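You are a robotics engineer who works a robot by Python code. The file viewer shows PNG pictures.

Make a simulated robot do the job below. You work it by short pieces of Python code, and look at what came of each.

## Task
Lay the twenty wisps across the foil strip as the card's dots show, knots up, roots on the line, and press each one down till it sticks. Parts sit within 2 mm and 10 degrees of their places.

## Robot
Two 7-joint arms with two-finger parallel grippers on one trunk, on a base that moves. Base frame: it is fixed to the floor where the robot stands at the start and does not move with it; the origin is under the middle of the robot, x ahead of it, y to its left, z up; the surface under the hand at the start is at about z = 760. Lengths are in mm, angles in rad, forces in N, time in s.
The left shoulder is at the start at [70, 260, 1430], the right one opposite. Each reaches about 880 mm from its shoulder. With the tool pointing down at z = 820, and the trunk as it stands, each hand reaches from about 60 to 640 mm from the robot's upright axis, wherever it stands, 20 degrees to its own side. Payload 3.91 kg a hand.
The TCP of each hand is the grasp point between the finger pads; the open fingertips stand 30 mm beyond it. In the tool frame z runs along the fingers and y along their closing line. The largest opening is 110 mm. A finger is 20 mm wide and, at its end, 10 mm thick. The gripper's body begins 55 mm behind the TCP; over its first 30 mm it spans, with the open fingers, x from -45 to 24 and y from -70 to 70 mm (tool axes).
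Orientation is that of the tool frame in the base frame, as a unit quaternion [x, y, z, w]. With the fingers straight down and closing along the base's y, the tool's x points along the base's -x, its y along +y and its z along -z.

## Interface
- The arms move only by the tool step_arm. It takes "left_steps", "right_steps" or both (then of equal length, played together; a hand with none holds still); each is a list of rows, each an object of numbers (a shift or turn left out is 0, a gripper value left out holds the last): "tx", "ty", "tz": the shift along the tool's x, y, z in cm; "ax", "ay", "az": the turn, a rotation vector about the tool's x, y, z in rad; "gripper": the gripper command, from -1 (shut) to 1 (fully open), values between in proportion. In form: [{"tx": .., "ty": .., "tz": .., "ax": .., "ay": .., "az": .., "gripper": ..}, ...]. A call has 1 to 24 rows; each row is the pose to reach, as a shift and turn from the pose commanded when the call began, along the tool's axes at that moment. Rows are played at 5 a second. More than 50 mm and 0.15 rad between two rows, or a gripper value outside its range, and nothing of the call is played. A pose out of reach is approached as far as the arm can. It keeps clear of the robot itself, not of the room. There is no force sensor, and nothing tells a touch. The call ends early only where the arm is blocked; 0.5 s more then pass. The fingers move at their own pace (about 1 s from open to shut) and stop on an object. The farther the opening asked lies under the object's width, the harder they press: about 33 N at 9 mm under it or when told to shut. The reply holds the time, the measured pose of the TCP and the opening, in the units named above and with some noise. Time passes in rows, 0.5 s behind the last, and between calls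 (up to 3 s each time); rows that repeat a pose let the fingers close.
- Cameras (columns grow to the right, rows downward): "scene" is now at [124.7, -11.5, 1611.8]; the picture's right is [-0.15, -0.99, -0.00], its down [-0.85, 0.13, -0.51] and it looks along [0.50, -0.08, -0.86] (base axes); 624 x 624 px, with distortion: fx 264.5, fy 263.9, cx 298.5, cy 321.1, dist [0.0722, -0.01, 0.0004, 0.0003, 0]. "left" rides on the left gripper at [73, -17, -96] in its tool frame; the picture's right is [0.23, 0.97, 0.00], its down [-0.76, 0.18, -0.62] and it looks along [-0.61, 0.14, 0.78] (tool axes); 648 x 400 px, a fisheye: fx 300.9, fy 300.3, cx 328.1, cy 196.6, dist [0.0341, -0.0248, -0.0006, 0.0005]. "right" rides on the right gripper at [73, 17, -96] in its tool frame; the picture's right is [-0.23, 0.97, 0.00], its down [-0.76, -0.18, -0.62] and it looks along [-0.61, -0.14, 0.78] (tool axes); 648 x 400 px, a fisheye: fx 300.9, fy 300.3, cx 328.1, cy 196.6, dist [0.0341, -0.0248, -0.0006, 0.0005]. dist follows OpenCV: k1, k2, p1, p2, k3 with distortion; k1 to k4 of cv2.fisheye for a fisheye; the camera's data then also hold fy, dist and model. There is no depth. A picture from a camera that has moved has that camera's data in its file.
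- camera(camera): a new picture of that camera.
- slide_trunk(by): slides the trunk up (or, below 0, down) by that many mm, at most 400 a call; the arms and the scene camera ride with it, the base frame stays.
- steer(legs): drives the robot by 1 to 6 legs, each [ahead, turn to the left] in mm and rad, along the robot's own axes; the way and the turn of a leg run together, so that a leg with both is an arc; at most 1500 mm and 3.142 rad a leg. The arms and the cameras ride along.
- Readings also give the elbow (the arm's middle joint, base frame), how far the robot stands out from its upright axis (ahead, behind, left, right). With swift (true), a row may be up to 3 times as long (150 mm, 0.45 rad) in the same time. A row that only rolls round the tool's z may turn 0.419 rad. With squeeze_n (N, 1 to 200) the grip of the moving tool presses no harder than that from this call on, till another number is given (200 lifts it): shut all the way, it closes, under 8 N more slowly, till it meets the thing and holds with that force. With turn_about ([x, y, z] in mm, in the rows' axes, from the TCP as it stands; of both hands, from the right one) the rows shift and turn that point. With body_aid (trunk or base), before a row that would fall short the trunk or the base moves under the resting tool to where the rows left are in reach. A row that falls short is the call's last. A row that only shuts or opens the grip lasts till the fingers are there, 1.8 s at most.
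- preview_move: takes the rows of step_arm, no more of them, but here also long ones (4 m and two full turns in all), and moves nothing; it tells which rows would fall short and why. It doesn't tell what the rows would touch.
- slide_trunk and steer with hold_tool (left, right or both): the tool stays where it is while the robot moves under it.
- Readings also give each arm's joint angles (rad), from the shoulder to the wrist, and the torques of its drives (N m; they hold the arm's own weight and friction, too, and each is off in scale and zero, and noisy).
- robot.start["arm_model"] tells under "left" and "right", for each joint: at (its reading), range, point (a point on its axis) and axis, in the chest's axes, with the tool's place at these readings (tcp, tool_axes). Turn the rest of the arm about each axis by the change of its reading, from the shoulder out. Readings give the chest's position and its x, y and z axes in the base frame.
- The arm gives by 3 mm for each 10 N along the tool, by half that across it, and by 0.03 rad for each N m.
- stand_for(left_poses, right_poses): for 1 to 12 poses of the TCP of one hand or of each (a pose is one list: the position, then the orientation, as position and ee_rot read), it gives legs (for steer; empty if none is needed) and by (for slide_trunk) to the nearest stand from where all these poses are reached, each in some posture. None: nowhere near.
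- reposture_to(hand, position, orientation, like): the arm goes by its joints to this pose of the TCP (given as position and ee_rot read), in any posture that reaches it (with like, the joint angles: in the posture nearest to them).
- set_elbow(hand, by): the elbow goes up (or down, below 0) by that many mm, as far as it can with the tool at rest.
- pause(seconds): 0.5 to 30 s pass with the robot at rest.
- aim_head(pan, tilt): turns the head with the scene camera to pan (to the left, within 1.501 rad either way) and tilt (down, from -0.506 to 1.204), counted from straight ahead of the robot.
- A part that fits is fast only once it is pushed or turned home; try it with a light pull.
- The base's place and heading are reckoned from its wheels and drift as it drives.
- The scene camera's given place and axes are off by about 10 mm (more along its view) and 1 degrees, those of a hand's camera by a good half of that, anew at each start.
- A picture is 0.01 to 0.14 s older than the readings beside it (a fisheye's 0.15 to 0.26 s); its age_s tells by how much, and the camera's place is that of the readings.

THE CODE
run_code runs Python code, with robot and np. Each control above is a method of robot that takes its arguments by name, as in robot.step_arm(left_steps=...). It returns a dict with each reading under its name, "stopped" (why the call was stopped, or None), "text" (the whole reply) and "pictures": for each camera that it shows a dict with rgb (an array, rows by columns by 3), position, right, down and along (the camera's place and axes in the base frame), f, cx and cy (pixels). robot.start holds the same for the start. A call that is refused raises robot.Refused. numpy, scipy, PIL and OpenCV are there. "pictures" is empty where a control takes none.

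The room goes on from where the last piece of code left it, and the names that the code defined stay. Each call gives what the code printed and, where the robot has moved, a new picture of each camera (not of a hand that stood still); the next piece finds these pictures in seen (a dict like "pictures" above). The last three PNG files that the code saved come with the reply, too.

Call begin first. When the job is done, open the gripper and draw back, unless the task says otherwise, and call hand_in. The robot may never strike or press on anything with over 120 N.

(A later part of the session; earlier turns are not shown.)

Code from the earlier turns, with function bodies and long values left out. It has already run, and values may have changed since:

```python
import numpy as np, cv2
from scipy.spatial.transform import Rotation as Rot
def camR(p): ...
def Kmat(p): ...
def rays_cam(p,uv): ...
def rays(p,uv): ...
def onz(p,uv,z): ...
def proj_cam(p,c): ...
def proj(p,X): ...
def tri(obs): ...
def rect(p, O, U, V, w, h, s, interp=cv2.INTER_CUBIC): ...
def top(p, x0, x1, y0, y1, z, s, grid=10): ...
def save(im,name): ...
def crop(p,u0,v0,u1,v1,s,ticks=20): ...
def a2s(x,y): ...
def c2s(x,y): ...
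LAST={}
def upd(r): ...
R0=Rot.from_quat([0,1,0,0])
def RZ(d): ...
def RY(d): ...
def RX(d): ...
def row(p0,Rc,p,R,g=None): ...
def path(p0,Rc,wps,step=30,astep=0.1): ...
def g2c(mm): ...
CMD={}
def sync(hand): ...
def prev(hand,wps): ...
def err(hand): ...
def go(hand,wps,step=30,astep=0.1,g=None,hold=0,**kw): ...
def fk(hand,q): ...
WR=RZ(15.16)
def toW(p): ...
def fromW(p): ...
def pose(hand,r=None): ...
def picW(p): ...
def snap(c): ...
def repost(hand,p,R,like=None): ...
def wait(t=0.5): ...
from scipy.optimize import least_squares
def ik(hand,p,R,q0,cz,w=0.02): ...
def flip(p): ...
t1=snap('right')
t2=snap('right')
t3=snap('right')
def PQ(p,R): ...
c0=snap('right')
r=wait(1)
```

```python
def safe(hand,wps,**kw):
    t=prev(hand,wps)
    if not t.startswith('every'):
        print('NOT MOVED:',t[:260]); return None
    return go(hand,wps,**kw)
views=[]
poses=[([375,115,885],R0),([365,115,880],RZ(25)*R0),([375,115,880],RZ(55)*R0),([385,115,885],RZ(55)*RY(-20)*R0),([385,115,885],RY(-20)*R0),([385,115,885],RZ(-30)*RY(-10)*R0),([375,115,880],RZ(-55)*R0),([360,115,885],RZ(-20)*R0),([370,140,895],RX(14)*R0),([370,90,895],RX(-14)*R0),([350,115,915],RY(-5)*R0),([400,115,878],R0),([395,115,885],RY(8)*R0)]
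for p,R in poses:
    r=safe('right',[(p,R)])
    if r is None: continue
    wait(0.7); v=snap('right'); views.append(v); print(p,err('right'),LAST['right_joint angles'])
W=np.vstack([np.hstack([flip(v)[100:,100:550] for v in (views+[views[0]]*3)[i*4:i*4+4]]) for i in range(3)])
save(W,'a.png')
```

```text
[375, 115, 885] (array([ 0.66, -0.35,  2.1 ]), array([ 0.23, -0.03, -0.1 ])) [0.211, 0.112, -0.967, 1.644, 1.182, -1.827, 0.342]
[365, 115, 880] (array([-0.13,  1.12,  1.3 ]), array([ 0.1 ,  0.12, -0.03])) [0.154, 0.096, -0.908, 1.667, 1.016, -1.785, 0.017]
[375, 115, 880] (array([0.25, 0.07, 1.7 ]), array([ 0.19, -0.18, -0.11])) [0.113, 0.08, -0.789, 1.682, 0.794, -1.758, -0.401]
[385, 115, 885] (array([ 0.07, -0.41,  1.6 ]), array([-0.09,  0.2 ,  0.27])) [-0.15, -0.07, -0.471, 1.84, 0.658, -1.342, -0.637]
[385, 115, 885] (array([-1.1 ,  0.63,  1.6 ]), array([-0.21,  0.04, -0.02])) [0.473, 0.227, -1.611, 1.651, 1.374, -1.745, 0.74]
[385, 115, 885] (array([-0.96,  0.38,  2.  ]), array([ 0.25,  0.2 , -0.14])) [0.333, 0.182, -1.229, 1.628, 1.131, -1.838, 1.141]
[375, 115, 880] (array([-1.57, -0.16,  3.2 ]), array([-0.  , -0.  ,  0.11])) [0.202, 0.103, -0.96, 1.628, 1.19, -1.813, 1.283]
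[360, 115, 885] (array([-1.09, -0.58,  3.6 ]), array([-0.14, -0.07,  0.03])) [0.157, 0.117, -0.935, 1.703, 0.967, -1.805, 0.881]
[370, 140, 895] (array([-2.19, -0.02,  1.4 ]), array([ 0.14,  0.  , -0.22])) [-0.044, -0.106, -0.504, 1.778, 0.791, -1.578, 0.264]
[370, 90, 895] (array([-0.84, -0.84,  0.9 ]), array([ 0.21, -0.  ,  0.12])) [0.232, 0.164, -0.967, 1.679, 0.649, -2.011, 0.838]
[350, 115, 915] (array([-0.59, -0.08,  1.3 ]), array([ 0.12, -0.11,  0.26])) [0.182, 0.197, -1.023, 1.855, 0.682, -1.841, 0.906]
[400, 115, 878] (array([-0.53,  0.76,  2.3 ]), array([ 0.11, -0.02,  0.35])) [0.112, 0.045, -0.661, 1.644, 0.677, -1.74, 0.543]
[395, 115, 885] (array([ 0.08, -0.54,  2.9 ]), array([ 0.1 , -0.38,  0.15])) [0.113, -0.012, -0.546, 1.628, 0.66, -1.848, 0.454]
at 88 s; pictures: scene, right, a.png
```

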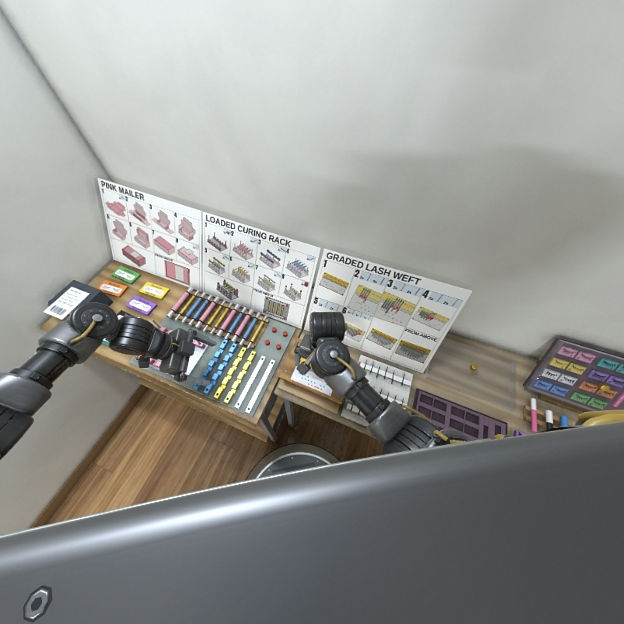

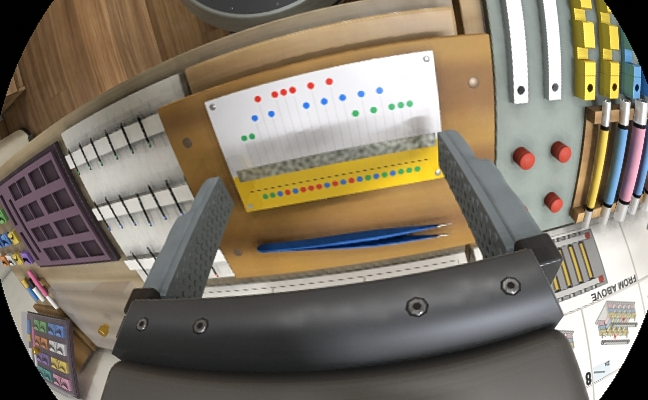

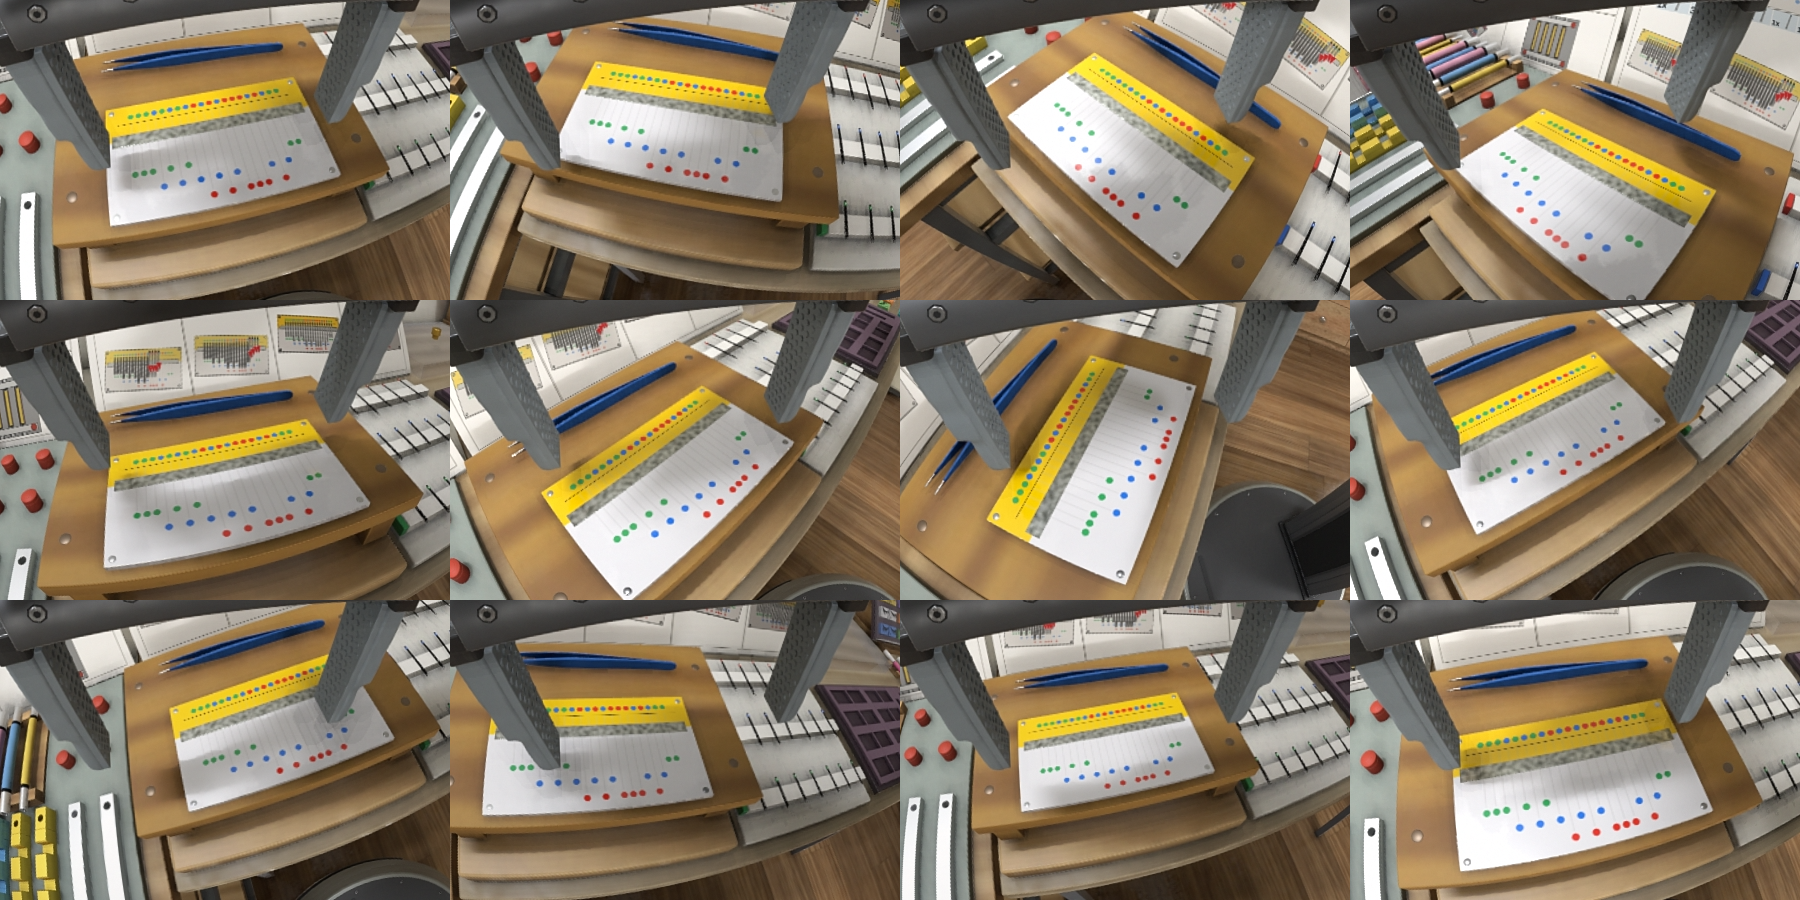

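```python
import pickle
SEQ='GGGBGBGBRBRBRRRBRBGG'
TIP={'G':-35.,'B':-45.,'R':-55.}
DOTS=np.array([[5.,(9.5-i)*5,0] for i in range(20)]+[[TIP[c],(9.5-i)*5,0] for i,c in enumerate(SEQ)])
DCOL=SEQ+SEQ
def colscore(im,c):
    im=im.astype(np.float32); r,g,b=im[...,0],im[...,1],im[...,2]
    if c=='G': return g-np.maximum(r,b)
    if c=='B': return b-np.maximum(r,g*0.9)
    return r-np.maximum(g,b)*1.35
def find_dots(p,C,Rc,search=8,s=6):
    # rectify in the card frame, match, refine
    U=Rc.apply([1,0,0]);V=Rc.apply([0,1,0]); O=C-75*U-70*V
    im=rect(p,O,U,V,100,140,s,cv2.INTER_LINEAR)
    sc={c:np.clip(colscore(im,c),0,40) for c in 'GBR'}
    px=(DOTS[:,:2]+[75,70])*s
    bl={c:cv2.GaussianBlur(sc[c],(0,0),s*0.8) for c in sc}
    best=(-1,0,0)
    for dx in range(-search*s,search*s+1,2):
        for dy in range(-search*s,search*s+1,2):
            t=sum(bl[c][px[[k==c for k in DCOL],1].astype(int)+dy,px[[k==c for k in DCOL],0].astype(int)+dx].sum() for c in 'GBR')
            if t>best[0]: best=(t,dx,dy)
    yy,xx=np.mgrid[:im.shape[0],:im.shape[1]]
    out={}
    f=im.astype(np.float32)
    for k in range(40):
        c=px[k]+best[1:]
        x0,y0=int(c[0])-4*s,int(c[1])-4*s
        sub=f[y0:y0+8*s,x0:x0+8*s]; X=xx[y0:y0+8*s,x0:x0+8*s];Y=yy[y0:y0+8*s,x0:x0+8*s]
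        ok=True
        for it in range(5):
            d=np.hypot(X-c[0],Y-c[1])/s
            ring=(d>2.6)&(d<3.4)&(abs(X-c[0])/s>1.8); core=d<0.9
            if ring.sum()==0 or core.sum()==0: ok=False;break
            bg=np.median(sub[ring],0); fg=np.median(sub[core],0)
            if colscore(fg[None,None],DCOL[k])[0,0]<12 or np.linalg.norm(fg-bg)<40: ok=False;break
            w=np.clip(((sub-bg)@(fg-bg))/np.sum((fg-bg)**2),0,1); w=np.clip((w-0.3)/0.5,0,1)*(d<2.45)
            c=np.array([(w*X).sum(),(w*Y).sum()])/w.sum()
        if not ok: continue
        area=w.sum()/s/s
        if np.percentile(np.linalg.norm(sub[ring]-bg,axis=1),90)>35 or not 7<area<14: continue
        out[k]=proj(p,O+U*c[0]/s+V*c[1]/s)[0]
    return out
C0=np.array([416.5,114,833.5]); RC0=Rot.identity()
for v in views:
    v['dots']=find_dots(v,C0,RC0); print(len(v['dots']),end=' ')
def corr(p,x):
    q=dict(p); R=camR(p); q['position']=p['position']+R@x[:3]
    R2=R@Rot.from_rotvec(x[3:6]).as_matrix()
    q['right'],q['down'],q['along']=R2.T
    return q
def res(x,vs,per=False):
    out=[]
    X=Rot.from_rotvec(x[9:12]).apply(DOTS*(1+x[12]))+C0+x[6:9]
    for v in vs:
        ks=list(v['dots']); out.append(proj(corr(v,x[:6]),X[ks])-np.array([v['dots'][k] for k in ks]))
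    return out if per else np.concatenate(out).ravel()
sol=least_squares(res,np.zeros(13),args=(views,),loss='soft_l1',f_scale=0.5,x_scale=[1,1,1,.01,.01,.01,1,1,1,.01,.01,.01,.01])
x=sol.x; print('\ncam',x[:3].round(2),np.degrees(x[3:6]).round(2),'card',(C0+x[6:9]).round(2),np.degrees(x[9:12]).round(2),'scale',x[12])
for e in res(x,views,True): print(e.mean(0).round(2),e.std(0).round(2))
```

```text
39 40 40 25 37 40 34 38 35 34 37 34 40 
cam [ 2.77 -5.73 -2.92] [ 0.17 -0.62 -0.08] card [407.2  116.75 834.42] [-0.11 -0.22 -0.18] scale -0.013509108312564301
[-0.15  1.36] [0.19 0.17]
[ 1.4  -0.65] [0.37 0.27]
[-2.19  0.35] [0.36 0.39]
[-0.52  0.02] [1.25 0.78]
[ 0.58 -0.64] [0.14 0.12]
[0.56 0.46] [0.43 0.3 ]
[-1.71  0.37] [0.21 0.12]
[-0.61  0.31] [0.18 0.19]
[0.06 0.22] [0.2  0.19]
[-0.21 -1.29] [0.13 0.14]
[0.28 0.01] [0.19 0.2 ]
[ 0.61 -0.02] [0.22 0.19]
[ 0.1  -0.66] [0.21 0.23]
at 88 s; pictures: none, as the robot has not moved
```

```python
for it in range(2):
    Cc=C0+x[6:9]; Rcard=Rot.from_rotvec(x[9:12])
    for v in views: v['dots']=find_dots(corr(v,x[:6]),Cc,Rcard,search=2)
    def res2(y): return res(np.r_[y,0],views)
    sol=least_squares(res2,x[:12],loss='soft_l1',f_scale=1,x_scale=[1,1,1,.01,.01,.01,1,1,1,.01,.01,.01]); x=np.r_[sol.x,0]
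    print('cam',x[:3].round(2),np.degrees(x[3:6]).round(2),'card',(C0+x[6:9]).round(2),np.degrees(x[9:12]).round(2))
def pnp(p,dots,C,Rc):
    ks=list(dots); uv=np.array([dots[k] for k in ks])
    def f(y): return (proj(p,Rot.from_rotvec(y[3:]).apply(Rc.apply(DOTS[ks]))+C+y[:3])-uv).ravel()
    s=least_squares(f,np.zeros(6),loss='soft_l1',f_scale=0.3,x_scale=[1,1,1,.01,.01,.01])
    return C+s.x[:3],Rot.from_rotvec(s.x[3:])*Rc,np.sqrt(np.mean(s.fun**2))
for v in views:
    c,R,e=pnp(corr(v,x[:6]),v['dots'],Cc,Rcard); print(len(v['dots']),c.round(2),np.degrees(R.as_rotvec()).round(2),round(e,3))
```

```text
cam [ 2.6  -5.67 -4.13] [ 0.33 -0.58 -0.14] card [407.36 116.79 833.41] [-0.    0.08 -0.1 ]
cam [ 2.56 -5.72 -4.12] [ 0.32 -0.57 -0.14] card [407.35 116.8  833.42] [ 0.01  0.07 -0.09]
39 [406.64 117.02 833.11] [-0.02  0.08 -0.09] 0.067
40 [407.51 115.83 834.48] [-0.18 -0.2  -0.13] 0.079
40 [406.37 117.26 833.83] [ 0.07 -0.21 -0.14] 0.087
40 [407.16 116.85 833.87] [-0.07 -0.13 -0.27] 0.067
40 [407.53 116.34 833.65] [-0.25 -0.02 -0.14] 0.064
40 [407.75 116.07 831.76] [-0.24  0.11 -0.17] 0.061
35 [408.47 117.15 832.66] [-0.06  0.03 -0.1 ] 0.062
38 [407.47 117.34 833.51] [-0.13 -0.08 -0.09] 0.062
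35 [407.18 116.57 833.5 ] [-0.13 -0.02 -0.2 ] 0.085
34 [408.07 117.09 833.62] [-0.14  0.08  0.  ] 0.068
39 [407.3  116.68 833.37] [-0.21 -0.07 -0.  ] 0.059
33 [407.45 116.25 832.62] [-0.28 -0.09 -0.15] 0.063
40 [407.81 116.47 832.57] [-0.22  0.   -0.18] 0.057
at 88 s; pictures: none, as the robot has not moved
```

```python
XR=x[:6].copy(); CARD=Cc.copy(); RCARD=RZ(-0.12)
def grip(hand,mm,n=2,**kw):
    r=upd(robot.step_arm(**{hand+'_steps':[dict(gripper=g2c(mm))]*n},**kw)); return r[hand+'_opening']
r=safe('right',[([372,116,880],R0)]); 
fv=[]
for g in (110,80,50,24,12,0):
    grip('right',g); wait(0.5); v=snap('right'); v['g']=LAST['right_opening']; fv.append(v); print(v['g'])
def tool_cam(v):
    p,R=v['tcp']; q=dict(v); q['position']=R.inv().apply(v['position']-p)
    for k in('right','down','along'): q[k]=R.inv().apply(v[k])
    return q
tc=[tool_cam(v) for v in views]
TC=dict(tc[0]); 
for k in('position','right','down','along'): TC[k]=np.mean([t[k] for t in tc],0)
u,_,vt=np.linalg.svd(camR(TC)); TC['right'],TC['down'],TC['along']=(u@vt).T
TCc=corr(TC,XR); print(TC['position'],TCc['position'],camR(TCc))
tiles=[]
for v in fv:
    row_=[]
    for sg in(-1,1):
        pts=proj(TCc,[[10,sg*v['g']/2,30],[-10,sg*v['g']/2,30],[10,sg*(v['g']/2+10),30]])
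        c=pts[0].round().astype(int); u0,v0=c[0]-22,c[1]-12
        im=crop(v,u0,v0,u0+44,v0+52,7,10)
        for q in pts: cv2.circle(im,(int((q[0]-u0+.5)*7),int((q[1]-v0+.5)*7)),3,(255,0,0),-1)
        row_.append(im)
    tiles.append(np.vstack(row_))
save(np.hstack(tiles),'a.png')
```

```text
110.0
80.0
49.9
24.1
12.0
0.0
[ 71.84382465  16.94328412 -95.75956165] [ 78.11903838  21.03809287 -95.41611476] [[-0.23114761 -0.76535403 -0.60066962]
 [ 0.97287186 -0.17576755 -0.1504198 ]
 [ 0.00954617 -0.61914375  0.78521964]]
at 97 s; pictures: scene, right, a.png
```

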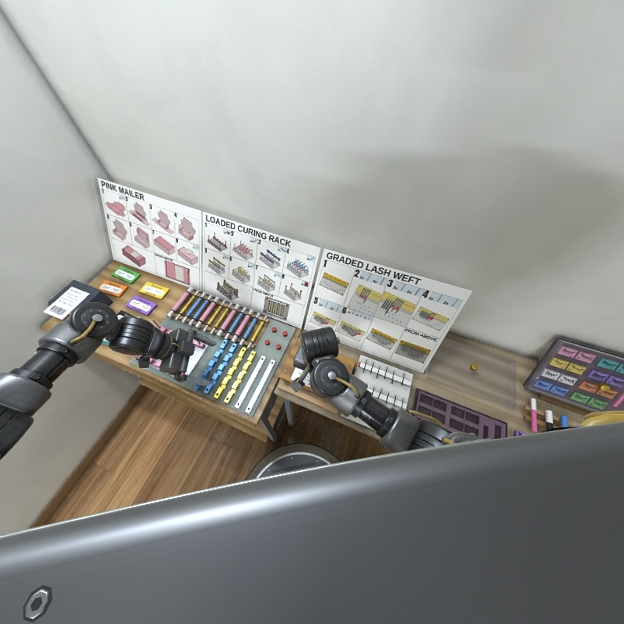

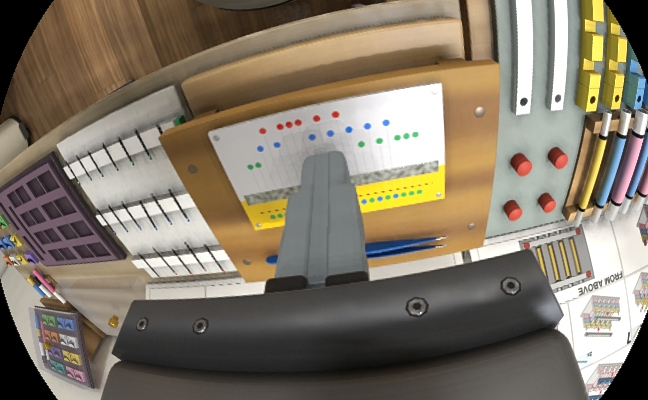

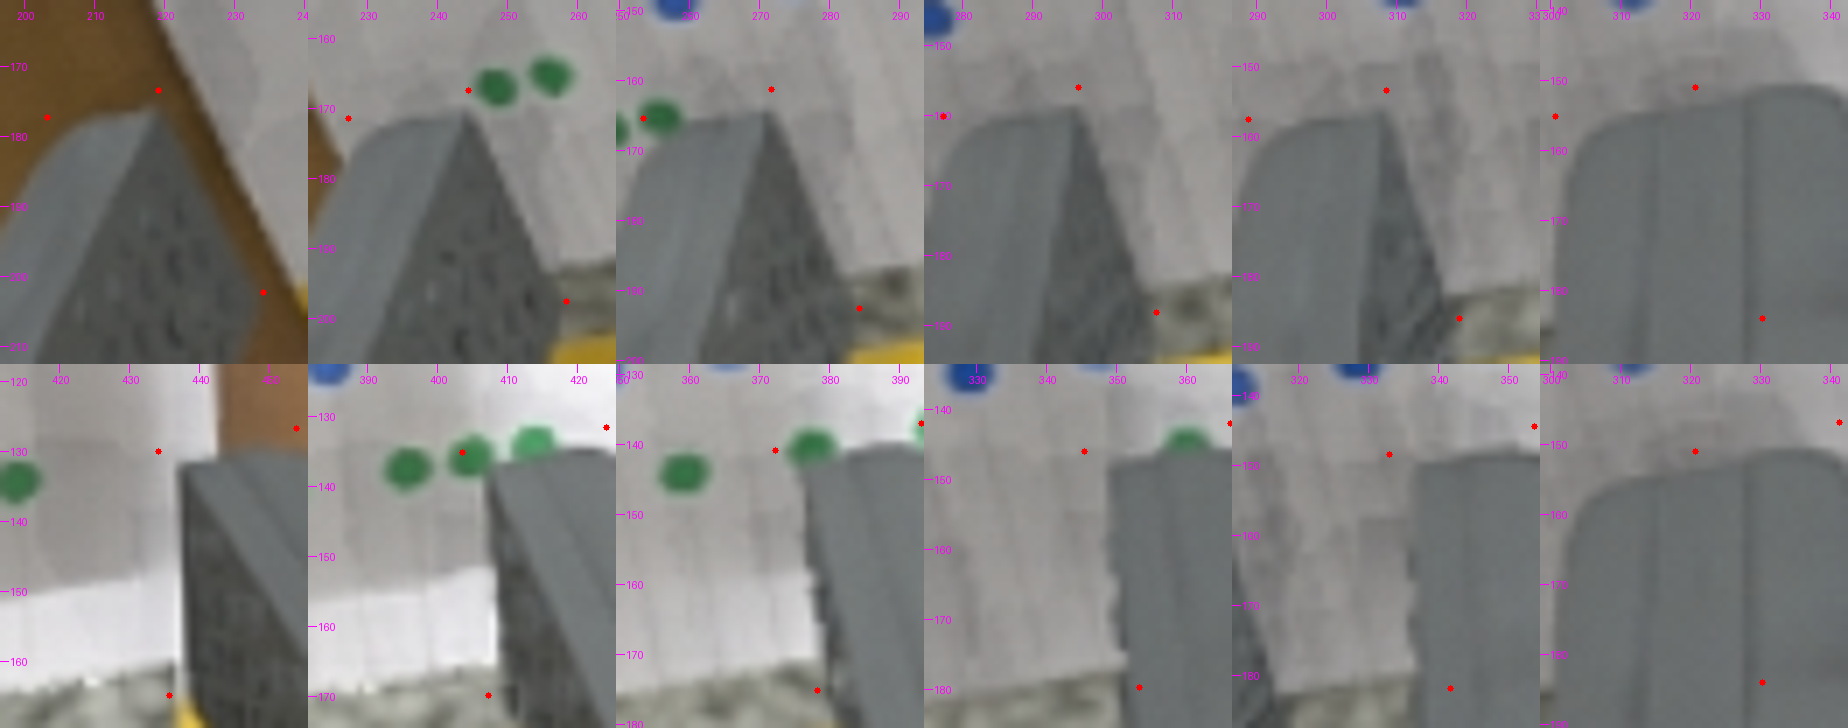

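```python
for t in tc: print(t['position'].round(2),np.degrees(Rot.from_matrix(camR(TC).T@camR(t)).as_rotvec()).round(2))
obs=[(-1,110,219,176.3),(-1,80,244.2,170.6),(-1,49.9,271,164.4),(-1,24.1,296,158.8),(-1,12,307.7,156.7),(1,110,437.2,131.7),(1,80,407,136.9),(1,49.9,376.2,142.5),(1,24.1,349,147.3),(1,12,336.7,150)]
def f(y): return np.concatenate([proj(TCc,[y[0],y[1]+s*(g/2+y[2]),y[3]])[0]-[u,v] for s,g,u,v in obs])
so=least_squares(f,[10,0,0,30]); print(so.x.round(2),so.fun.round(1))
print(onz(TCc,[(233.3,201),(437.7,164)],so.x[3]))
# left camera looks at the closed right fingers
RL2=RZ(-80)*RY(-38)*R0
print(prev('left',[([330,370,905],RL2),([372,280,880],RL2),([372,250,868],RL2)]))
```

```text
[ 73.08  17.26 -95.27] [ 0.05  0.15 -0.07]
[ 72.87  15.41 -96.87] [-0.04 -0.01  0.01]
[ 72.48  17.3  -96.23] [-0.04  0.12 -0.1 ]
[ 70.86  17.24 -96.49] [ 0.08 -0.14  0.11]
[ 71.83  16.36 -96.48] [-0.01 -0.    0.01]
[ 72.26  16.39 -94.5 ] [-0.15  0.09  0.01]
[ 71.83  18.06 -94.3 ] [0.05 0.08 0.06]
[ 72.37  17.79 -94.79] [-0.1   0.12  0.05]
[ 71.34  16.65 -96.66] [0.02 0.03 0.03]
[ 70.93  17.43 -97.26] [ 0.06 -0.13 -0.08]
[ 71.04  16.88 -96.17] [ 0.03 -0.09 -0.17]
[ 71.11  16.1  -94.79] [-0.01 -0.13  0.14]
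[ 71.98  17.4  -95.06] [ 0.06 -0.09  0.01]
[ 8.55  0.34  1.21 30.1 ] [-0.1 -0.4 -0.2 -0.6  0.1 -0.4 -0.2 -0.1 -0.  -0.5  0.1  0.3  0.1  0.3
 -0.2  0.3  0.3  0.6  0.1  0.3]
[[ -9.12437826 -55.15521839  30.09697912]
 [ -9.80038398  56.13142327  30.09697912]]
every row is in reach
at 97 s; pictures: scene
```

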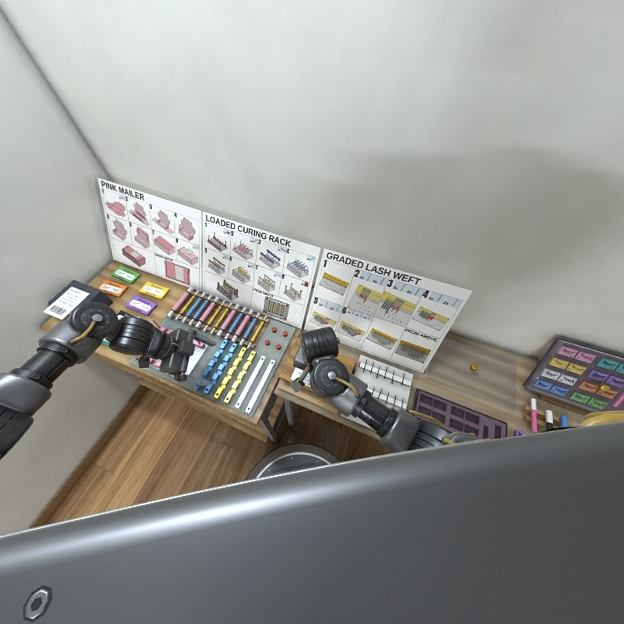

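```python
def mounted(v,T):
    p,R=v['tcp']; q=dict(v); q['position']=p+R.apply(T['position'])
    for k in('right','down','along'): q[k]=R.apply(T[k])
    return q
vv=[mounted(v,TC) for v in views]
sol=least_squares(lambda y:res(np.r_[y,0],vv),x[:12],x_scale=[1,1,1,.01,.01,.01,1,1,1,.01,.01,.01]); x2=sol.x
print('cam',x2[:3].round(2),np.degrees(x2[3:6]).round(2),'card',(C0+x2[6:9]).round(2),np.degrees(x2[9:12]).round(2),np.sqrt(np.mean(sol.fun**2)))
TR=corr(TC,x2[:6]); print(TR['position'])
for v in views:
    c,R,e=pnp(mounted(v,TR),v['dots'],Cc,Rcard); print(len(v['dots']),c.round(2),np.degrees(R.as_rotvec()).round(2),round(e,3))
def f(y): return np.concatenate([proj(TR,[y[0],y[1]+s*(g/2+y[2]),y[3]])[0]-[u,v] for s,g,u,v in obs])
so=least_squares(f,[10,0,0,30]); print(so.x.round(2),so.fun.round(1))
print(onz(TR,[(233.3,201),(437.7,164)],so.x[3]))
```

```text
cam [ 2.21 -7.77 -3.65] [ 0.03 -0.56 -0.35] card [406.93 116.51 832.03] [-0.27 -0.34  0.04] 0.7660123220186055
[ 79.47724042  20.99110607 -93.76737381]
39 [407.26 116.02 832.57] [-0.28 -0.2  -0.07] 0.067
40 [407.19 117.26 832.28] [-0.25 -0.47  0.05] 0.079
40 [406.98 116.59 832.23] [ 0.11 -0.5  -0.12] 0.087
40 [407.15 116.18 831.7 ] [ 0.05 -0.54 -0.01] 0.067
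40 [407.56 116.63 831.59] [-0.48 -0.25 -0.03] 0.064
40 [407.24 116.48 831.44] [-0.5   0.16 -0.1 ] 0.061
35 [406.72 116.8  832.86] [-0.45  0.12  0.07] 0.062
38 [406.53 116.24 833.12] [-0.45 -0.1   0.04] 0.061
35 [406.17 117.02 831.77] [-0.35 -0.31 -0.09] 0.085
34 [406.61 116.23 831.25] [-0.19 -0.2   0.27] 0.068
39 [406.31 116.88 831.93] [-0.24 -0.39  0.1 ] 0.059
33 [406.07 117.15 832.37] [-0.45 -0.34  0.22] 0.063
40 [407.44 116.01 832.25] [-0.31 -0.31  0.07] 0.057
[ 9.33  0.09  1.21 31.37] [-0.2 -0.9 -0.3 -0.9  0.1 -0.6 -0.3 -0.2 -0.  -0.5  0.2  0.8  0.1  0.6
 -0.2  0.5  0.3  0.7  0.1  0.4]
[[ -8.70916293 -55.49839254  31.37126985]
 [ -8.79437427  55.91076669  31.37126985]]
at 97 s; pictures: none, as the robot has not moved
```

```python
TR=dict(TCc); TR['position']=TCc['position']+[0.45,-0.34,-0.1]
print(TR['position'])
tiles=[crop(t3,250,50,340,110,10,10),crop(t3,285,85,375,145,10,10),crop(t2,262,70,352,130,10,10),crop(t1,290,68,380,128,10,10)]
save(np.vstack([np.hstack(tiles[:2]),np.hstack(tiles[2:])]),'a.png')
```

```text
[ 78.56903838  20.69809287 -95.51611476]
at 97 s; pictures: a.png
```

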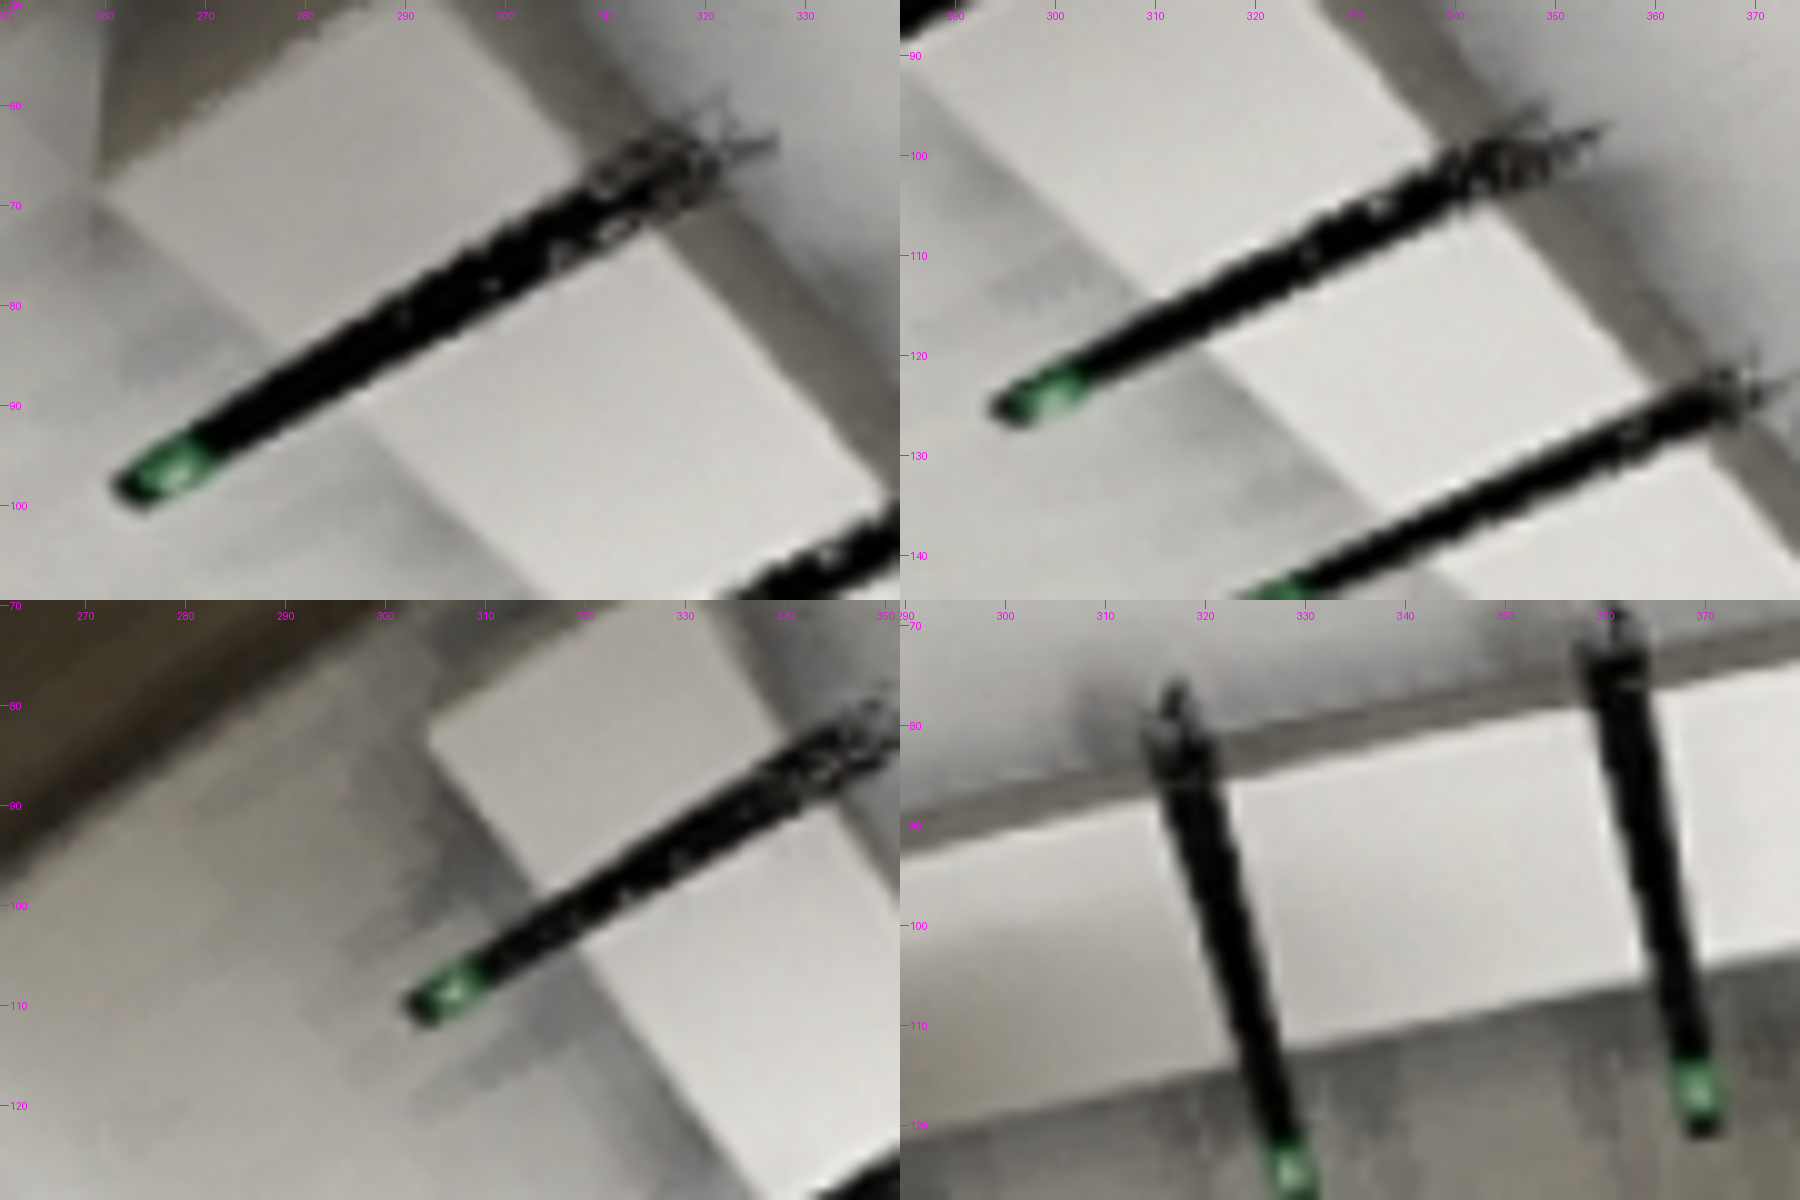

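```python
def rsnap():
    v=snap('right'); q=mounted(v,TR); q['g']=LAST['right_opening']; return q
CARDE=[CARD.copy(),RCARD]
def loc(v=None):
    # fingertip centre in the card frame (origin: middle of the root line)
    v=v or rsnap()
    d=find_dots(v,CARDE[0],CARDE[1],search=3)
    c,R,e=pnp(v,d,CARDE[0],CARDE[1])
    p,Rt_=v['tcp']; tip=R.inv().apply(p+Rt_.apply([0,0,30])-c)
    ang=np.degrees((R.inv()*Rt_*R0.inv()).as_rotvec())
    v['card']=(c,R); v['nd']=len(d); v['e']=e
    return tip,ang,v
grip('right',12)
r=safe('right',[([380,120,870],R0)]); wait()
tip,ang,v=loc(); print(tip.round(2),ang.round(2),v['nd'],v['e'],err('right'))
for i in range(5):
    go('right',[(CMD['right'][0]-[0,0,1.0],R0)],hold=1)
    tip,ang,v=loc(); print(CMD['right'][0],pose('right')[0].round(2),tip.round(2),ang.round(2),v['nd'],round(v['e'],3),LAST['right_joint torques'])
```

```text
[-27.5    3.56   8.98] [0.06 0.25 0.23] 22 0.07839556049006192 (array([0.6 , 0.67, 1.8 ]), array([-0.21,  0.14,  0.13]))
[380. 120. 869.] [379.61 118.55 871.9 ] [-27.32   3.66   8.78] [0.02 0.25 0.22] 20 0.073 [7.25, -4.94, 2.73, 7.52, 0.09, -0.07, 0.46]
[380. 120. 868.] [380.03 118.95 870.3 ] [-27.1    3.21   7.75] [0.02 0.25 0.23] 21 0.075 [7.44, -5.22, 3.13, 7.43, 0.02, 0.02, 0.46]
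[380. 120. 867.] [379.88 119.93 868.2 ] [-27.03   3.34   6.57] [0.01 0.23 0.21] 20 0.073 [6.95, -5.39, 2.89, 7.24, 0.09, 0.02, 0.39]
[380. 120. 866.] [379.81 120.05 868.2 ] [-27.05   3.49   5.45] [-0.01  0.25  0.21] 20 0.073 [7.56, -4.62, 2.5, 7.42, 0.15, -0.04, 0.43]
[380. 120. 865.] [378.57 118.52 867.9 ] [-27.02   3.49   5.3 ] [0.   0.21 0.22] 20 0.079 [7.3, -4.86, 2.87, 7.23, 0.09, -0.03, 0.37]
at 102 s; pictures: scene, right
```

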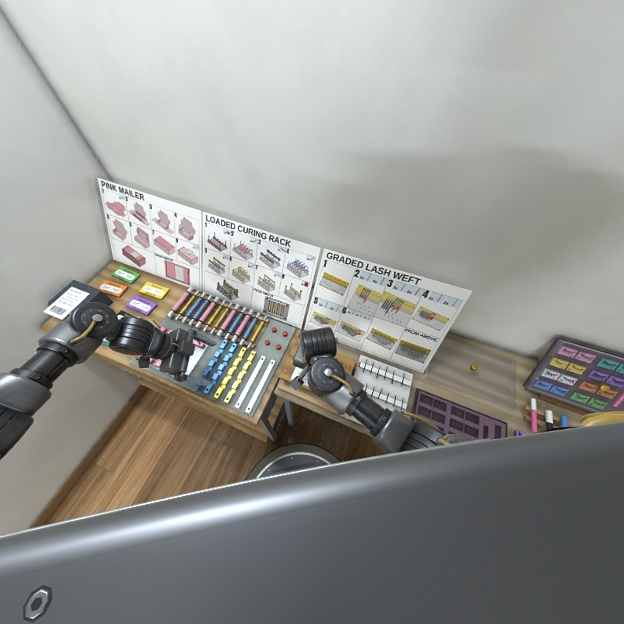

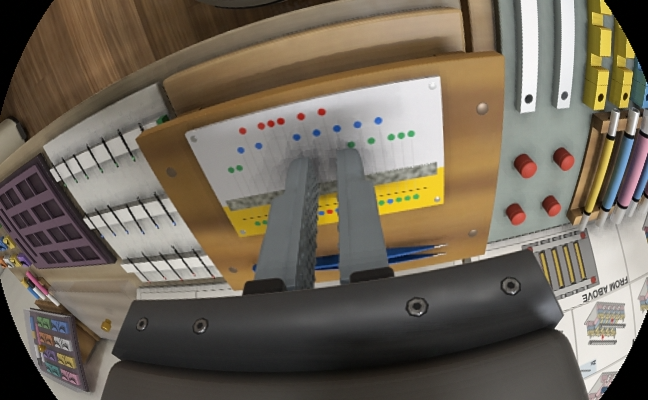

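```python
for dz in (2,1,1,1,1,1,1):
    go('right',[(CMD['right'][0]-[0,0,dz],R0)],hold=1)
    tip,ang,v=loc(); print(CMD['right'][0],pose('right')[0].round(2),tip.round(2),ang.round(2),v['nd'],round(v['e'],3),LAST['right_joint torques'])
vt=v
save(crop(flip(v),250,180,400,300,9,0),'a.png')
for dz in (1,1,1,1,1):
    go('right',[(CMD['right'][0]+[0,0,dz],R0)],hold=1)
    tip,ang,v=loc(); print(CMD['right'][0],pose('right')[0].round(2),tip.round(2),ang.round(2),v['nd'],round(v['e'],3),LAST['right_joint torques'])
```

```text
[380. 120. 863.] [379.05 119.53 866.1 ] [-27.86   3.24   4.12] [0.05 0.26 0.22] 23 0.063 [6.98, -5.23, 3.03, 7.14, 0.08, 0.06, 0.43]
[380. 120. 862.] [380.22 119.63 864.3 ] [-27.6    3.22   1.86] [0.03 0.26 0.22] 22 0.068 [7.27, -4.84, 2.43, 7.61, 0.15, -0.08, 0.43]
[380. 120. 861.] [380.21 119.22 863.2 ] [-26.87   3.     0.92] [0.07 0.3  0.23] 21 0.067 [6.77, -4.6, 2.85, 6.98, 0.12, 0.08, 0.35]
[380. 120. 860.] [380.09 119.15 863.2 ] [-26.78   3.23   0.13] [0.12 0.13 0.2 ] 22 0.072 [5.35, -4.43, 1.82, 6.75, 0.21, -0.24, 0.51]
[380. 120. 859.] [380.09 119.15 863.2 ] [-26.77   3.24   0.12] [0.18 0.03 0.18] 21 0.067 [5.08, -4.81, 2.0, 5.59, 0.06, -0.51, 0.49]
[380. 120. 858.] [380.09 119.15 863.2 ] [-26.78   3.24   0.12] [0.18 0.07 0.18] 21 0.067 [4.43, -4.33, 1.91, 5.14, 0.04, -0.42, 0.46]
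Traceback (most recent call last):
  File "code36", line 3, in <module>
    go('right',[(CMD['right'][0]-[0,0,dz],R0)],hold=1)
    ~~^^^^^^^^^^^^^^^^^^^^^^^^^^^^^^^^^^^^^^^^^^^^^^^^
RuntimeError: move failed: None | [ 0.09 -0.85  6.2 ] | time_s: 105.7
left_position: [330.0, 374.1, 899.7]
left_ee_rot: [0.409, 0.861, -0.128, 0.274]
left_opening: 110.1
left_joint angles: [0.585, 0.572, -0.812, 1.283, -1.265, -0.148, 0.12]
left_joint torques: [18.76, 7.55, 5.53, 4.01, 0.04, 0.92, 0.11]
left_elbow: [27.8, 397.7, 1168.0]
right_position: [507.2, 108.1, 863.2]
right_ee_rot: [-0.133, 0.991, -0.001, 0.001]
right_opening: 12.1
right_joint angles: [0.082, 0.023, -0.682, 1.609, 0.667, -1.682, 0.572]
right_joint torques: [3.89, -4.46, 1.54, 4
at 106 s; pictures: scene, right
```

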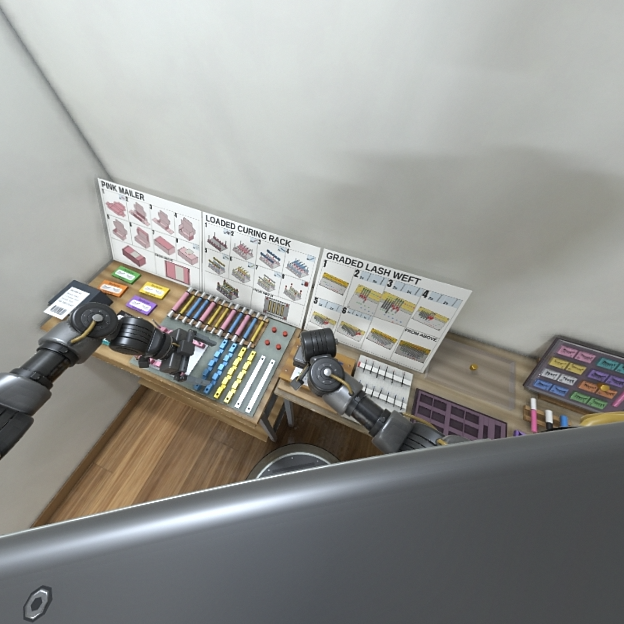

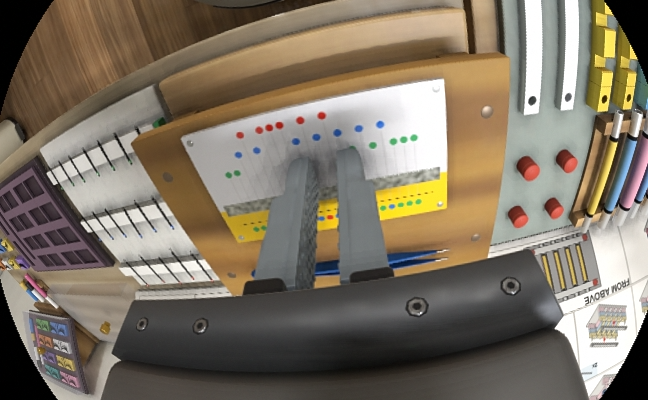

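```python
def go(hand,wps,step=30,astep=0.1,g=None,hold=0,**kw):
    p0,Rc=CMD[hand]
    pts=path(p0,Rc,wps,step,astep); pts+= [pts[-1]]*hold
    r=None
    while pts:
        ch,pts=pts[:24],pts[24:]
        p0,Rc=CMD[hand]
        rows=[row(p0,Rc,p,R,None if g is None else g2c(g)) for p,R in ch]
        r=upd(robot.step_arm(**{hand+'_steps':rows},**kw))
        CMD[hand]=ch[-1]
        if r['stopped'] or 'short' in r['text'] or 'out of reach' in r['text']:
            sync(hand); raise RuntimeError('move failed: %s | %s'%(r['stopped'],[l for l in r['text'].split('\n') if 'short' in l or 'reach' in l or 'block' in l]))
    return r
CMD['right']=(np.array([380,119.7,860.3]),R0)
tip,ang,v=loc(); print(tip.round(2),LAST['right_joint torques'])
for dz in (1,1,1,1,1,1,2):
    go('right',[(CMD['right'][0]+[0,0,dz],R0)],hold=1)
    tip,ang,v=loc(); print(CMD['right'][0],pose('right')[0].round(2),tip.round(2),ang.round(2),v['nd'],round(v['e'],3),LAST['right_joint torques'])
```

```text
[-26.77   3.24   0.11] [3.89, -4.46, 1.54, 4.75, -0.01, -0.27, 0.48]
[380.  119.7 861.3] [380.09 119.15 863.2 ] [-26.77   3.24   0.11] [0.18 0.09 0.18] 21 0.069 [4.32, -4.42, 2.0, 5.52, 0.08, -0.12, 0.48]
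[380.  119.7 862.3] [380.09 119.15 863.2 ] [-26.78   3.24   0.12] [0.18 0.08 0.18] 22 0.069 [4.99, -4.09, 1.93, 6.11, 0.1, -0.22, 0.47]
[380.  119.7 863.3] [380.09 119.15 863.2 ] [-26.77   3.24   0.12] [0.18 0.06 0.18] 21 0.067 [5.57, -4.47, 2.04, 6.95, 0.15, -0.33, 0.47]
[380.  119.7 864.3] [379.08 118.49 863.6 ] [-27.37   2.93   0.13] [0.08 0.08 0.18] 22 0.072 [7.34, -5.22, 3.28, 6.93, 0.06, -0.02, 0.37]
[380.  119.7 865.3] [379.23 118.66 864.6 ] [-27.59   2.83   0.11] [0.05 0.1  0.18] 22 0.072 [7.88, -4.18, 2.74, 7.57, 0.18, -0.12, 0.47]
[380.  119.7 866.3] [378.73 120.24 865.1 ] [-27.51   2.93   1.12] [0.1  0.09 0.19] 23 0.065 [7.71, -4.12, 2.7, 7.79, 0.16, -0.16, 0.45]
[380.  119.7 868.3] [379.89 119.2  868.3 ] [-27.45   3.04   2.16] [0.09 0.11 0.18] 23 0.07 [7.82, -4.21, 2.7, 7.55, 0.21, -0.17, 0.46]
at 109 s; pictures: scene, right
```

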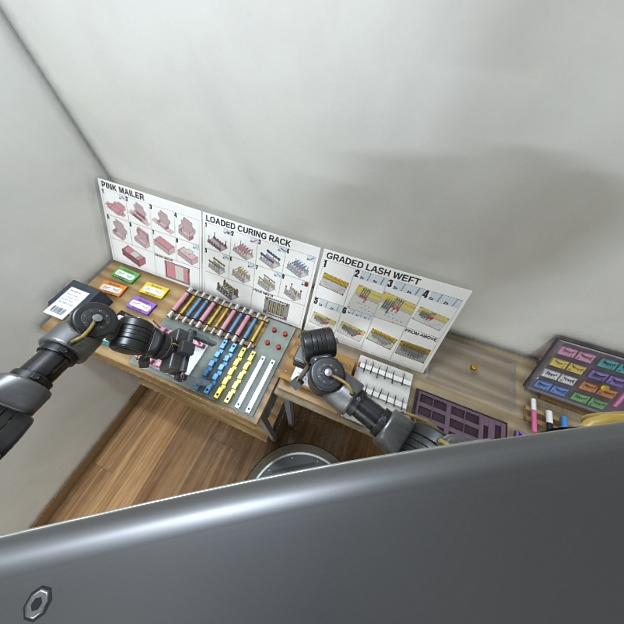

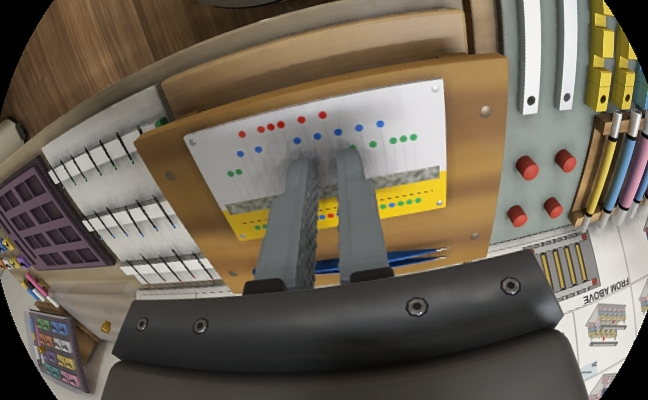

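```python
CMD['right']=(CMD['right'][0]+[0,0,-1.0],R0)
r=safe('right',[([380,100,890],R0),([380,-85,890],R0)],g=100)
tv=[]
for p,R in [([340,-85,835],R0),([380,-60,835],R0),([380,-120,835],R0),([440,-120,835],R0),([440,-60,835],R0),([490,-60,835],R0),([490,-120,835],R0)]:
    r=safe('right',[(p,R)])
    if r is None: continue
    wait(0.5); v=rsnap(); tv.append(v); print(p,err('right'),LAST['right_joint angles'])
save(np.hstack([top(tv[i],320,540,-175,15,777,4,20) for i in (0,3)]),'a.png')
save(np.hstack([top(tv[i],320,540,-175,15,777,4,20) for i in (4,6)]),'b.png')
```

```text
[340, -85, 835] (array([-0.6 , -0.33, -0.7 ]), array([ 0.1 , -0.13,  0.24])) [-0.4, 0.054, -0.246, 1.927, 0.771, -1.503, 0.035]
[380, -60, 835] (array([ 1.1 , -0.67, -0.7 ]), array([ 0.1 , -0.13,  0.24])) [-0.278, 0.063, -0.251, 1.847, 0.757, -1.553, 0.058]
[380, -120, 835] (array([0.86, 0.33, 1.2 ]), array([ 0.1 , -0.13,  0.24])) [-0.358, -0.033, 0.019, 1.902, 0.686, -1.531, -0.157]
[440, -120, 835] (array([-0.39, -0.04,  0.1 ]), array([0.  , 0.  , 0.01])) [-0.209, -0.024, 0.12, 1.789, 0.644, -1.578, -0.208]
[440, -60, 835] (array([-0.02, -0.16, -1.9 ]), array([0.  , 0.  , 0.01])) [-0.152, 0.019, -0.093, 1.735, 0.689, -1.583, -0.037]
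[490, -60, 835] (array([-1.31, -1.23, -0.4 ]), array([0.  , 0.  , 0.01])) [-0.038, 0.009, 0.009, 1.625, 0.642, -1.588, -0.093]
[490, -120, 835] (array([ 0.07, -0.76, -0.1 ]), array([ 0.11, -0.02,  0.01])) [-0.089, -0.01, 0.202, 1.676, 0.585, -1.588, -0.229]
at 122 s; pictures: scene, right, a.png, b.png
```

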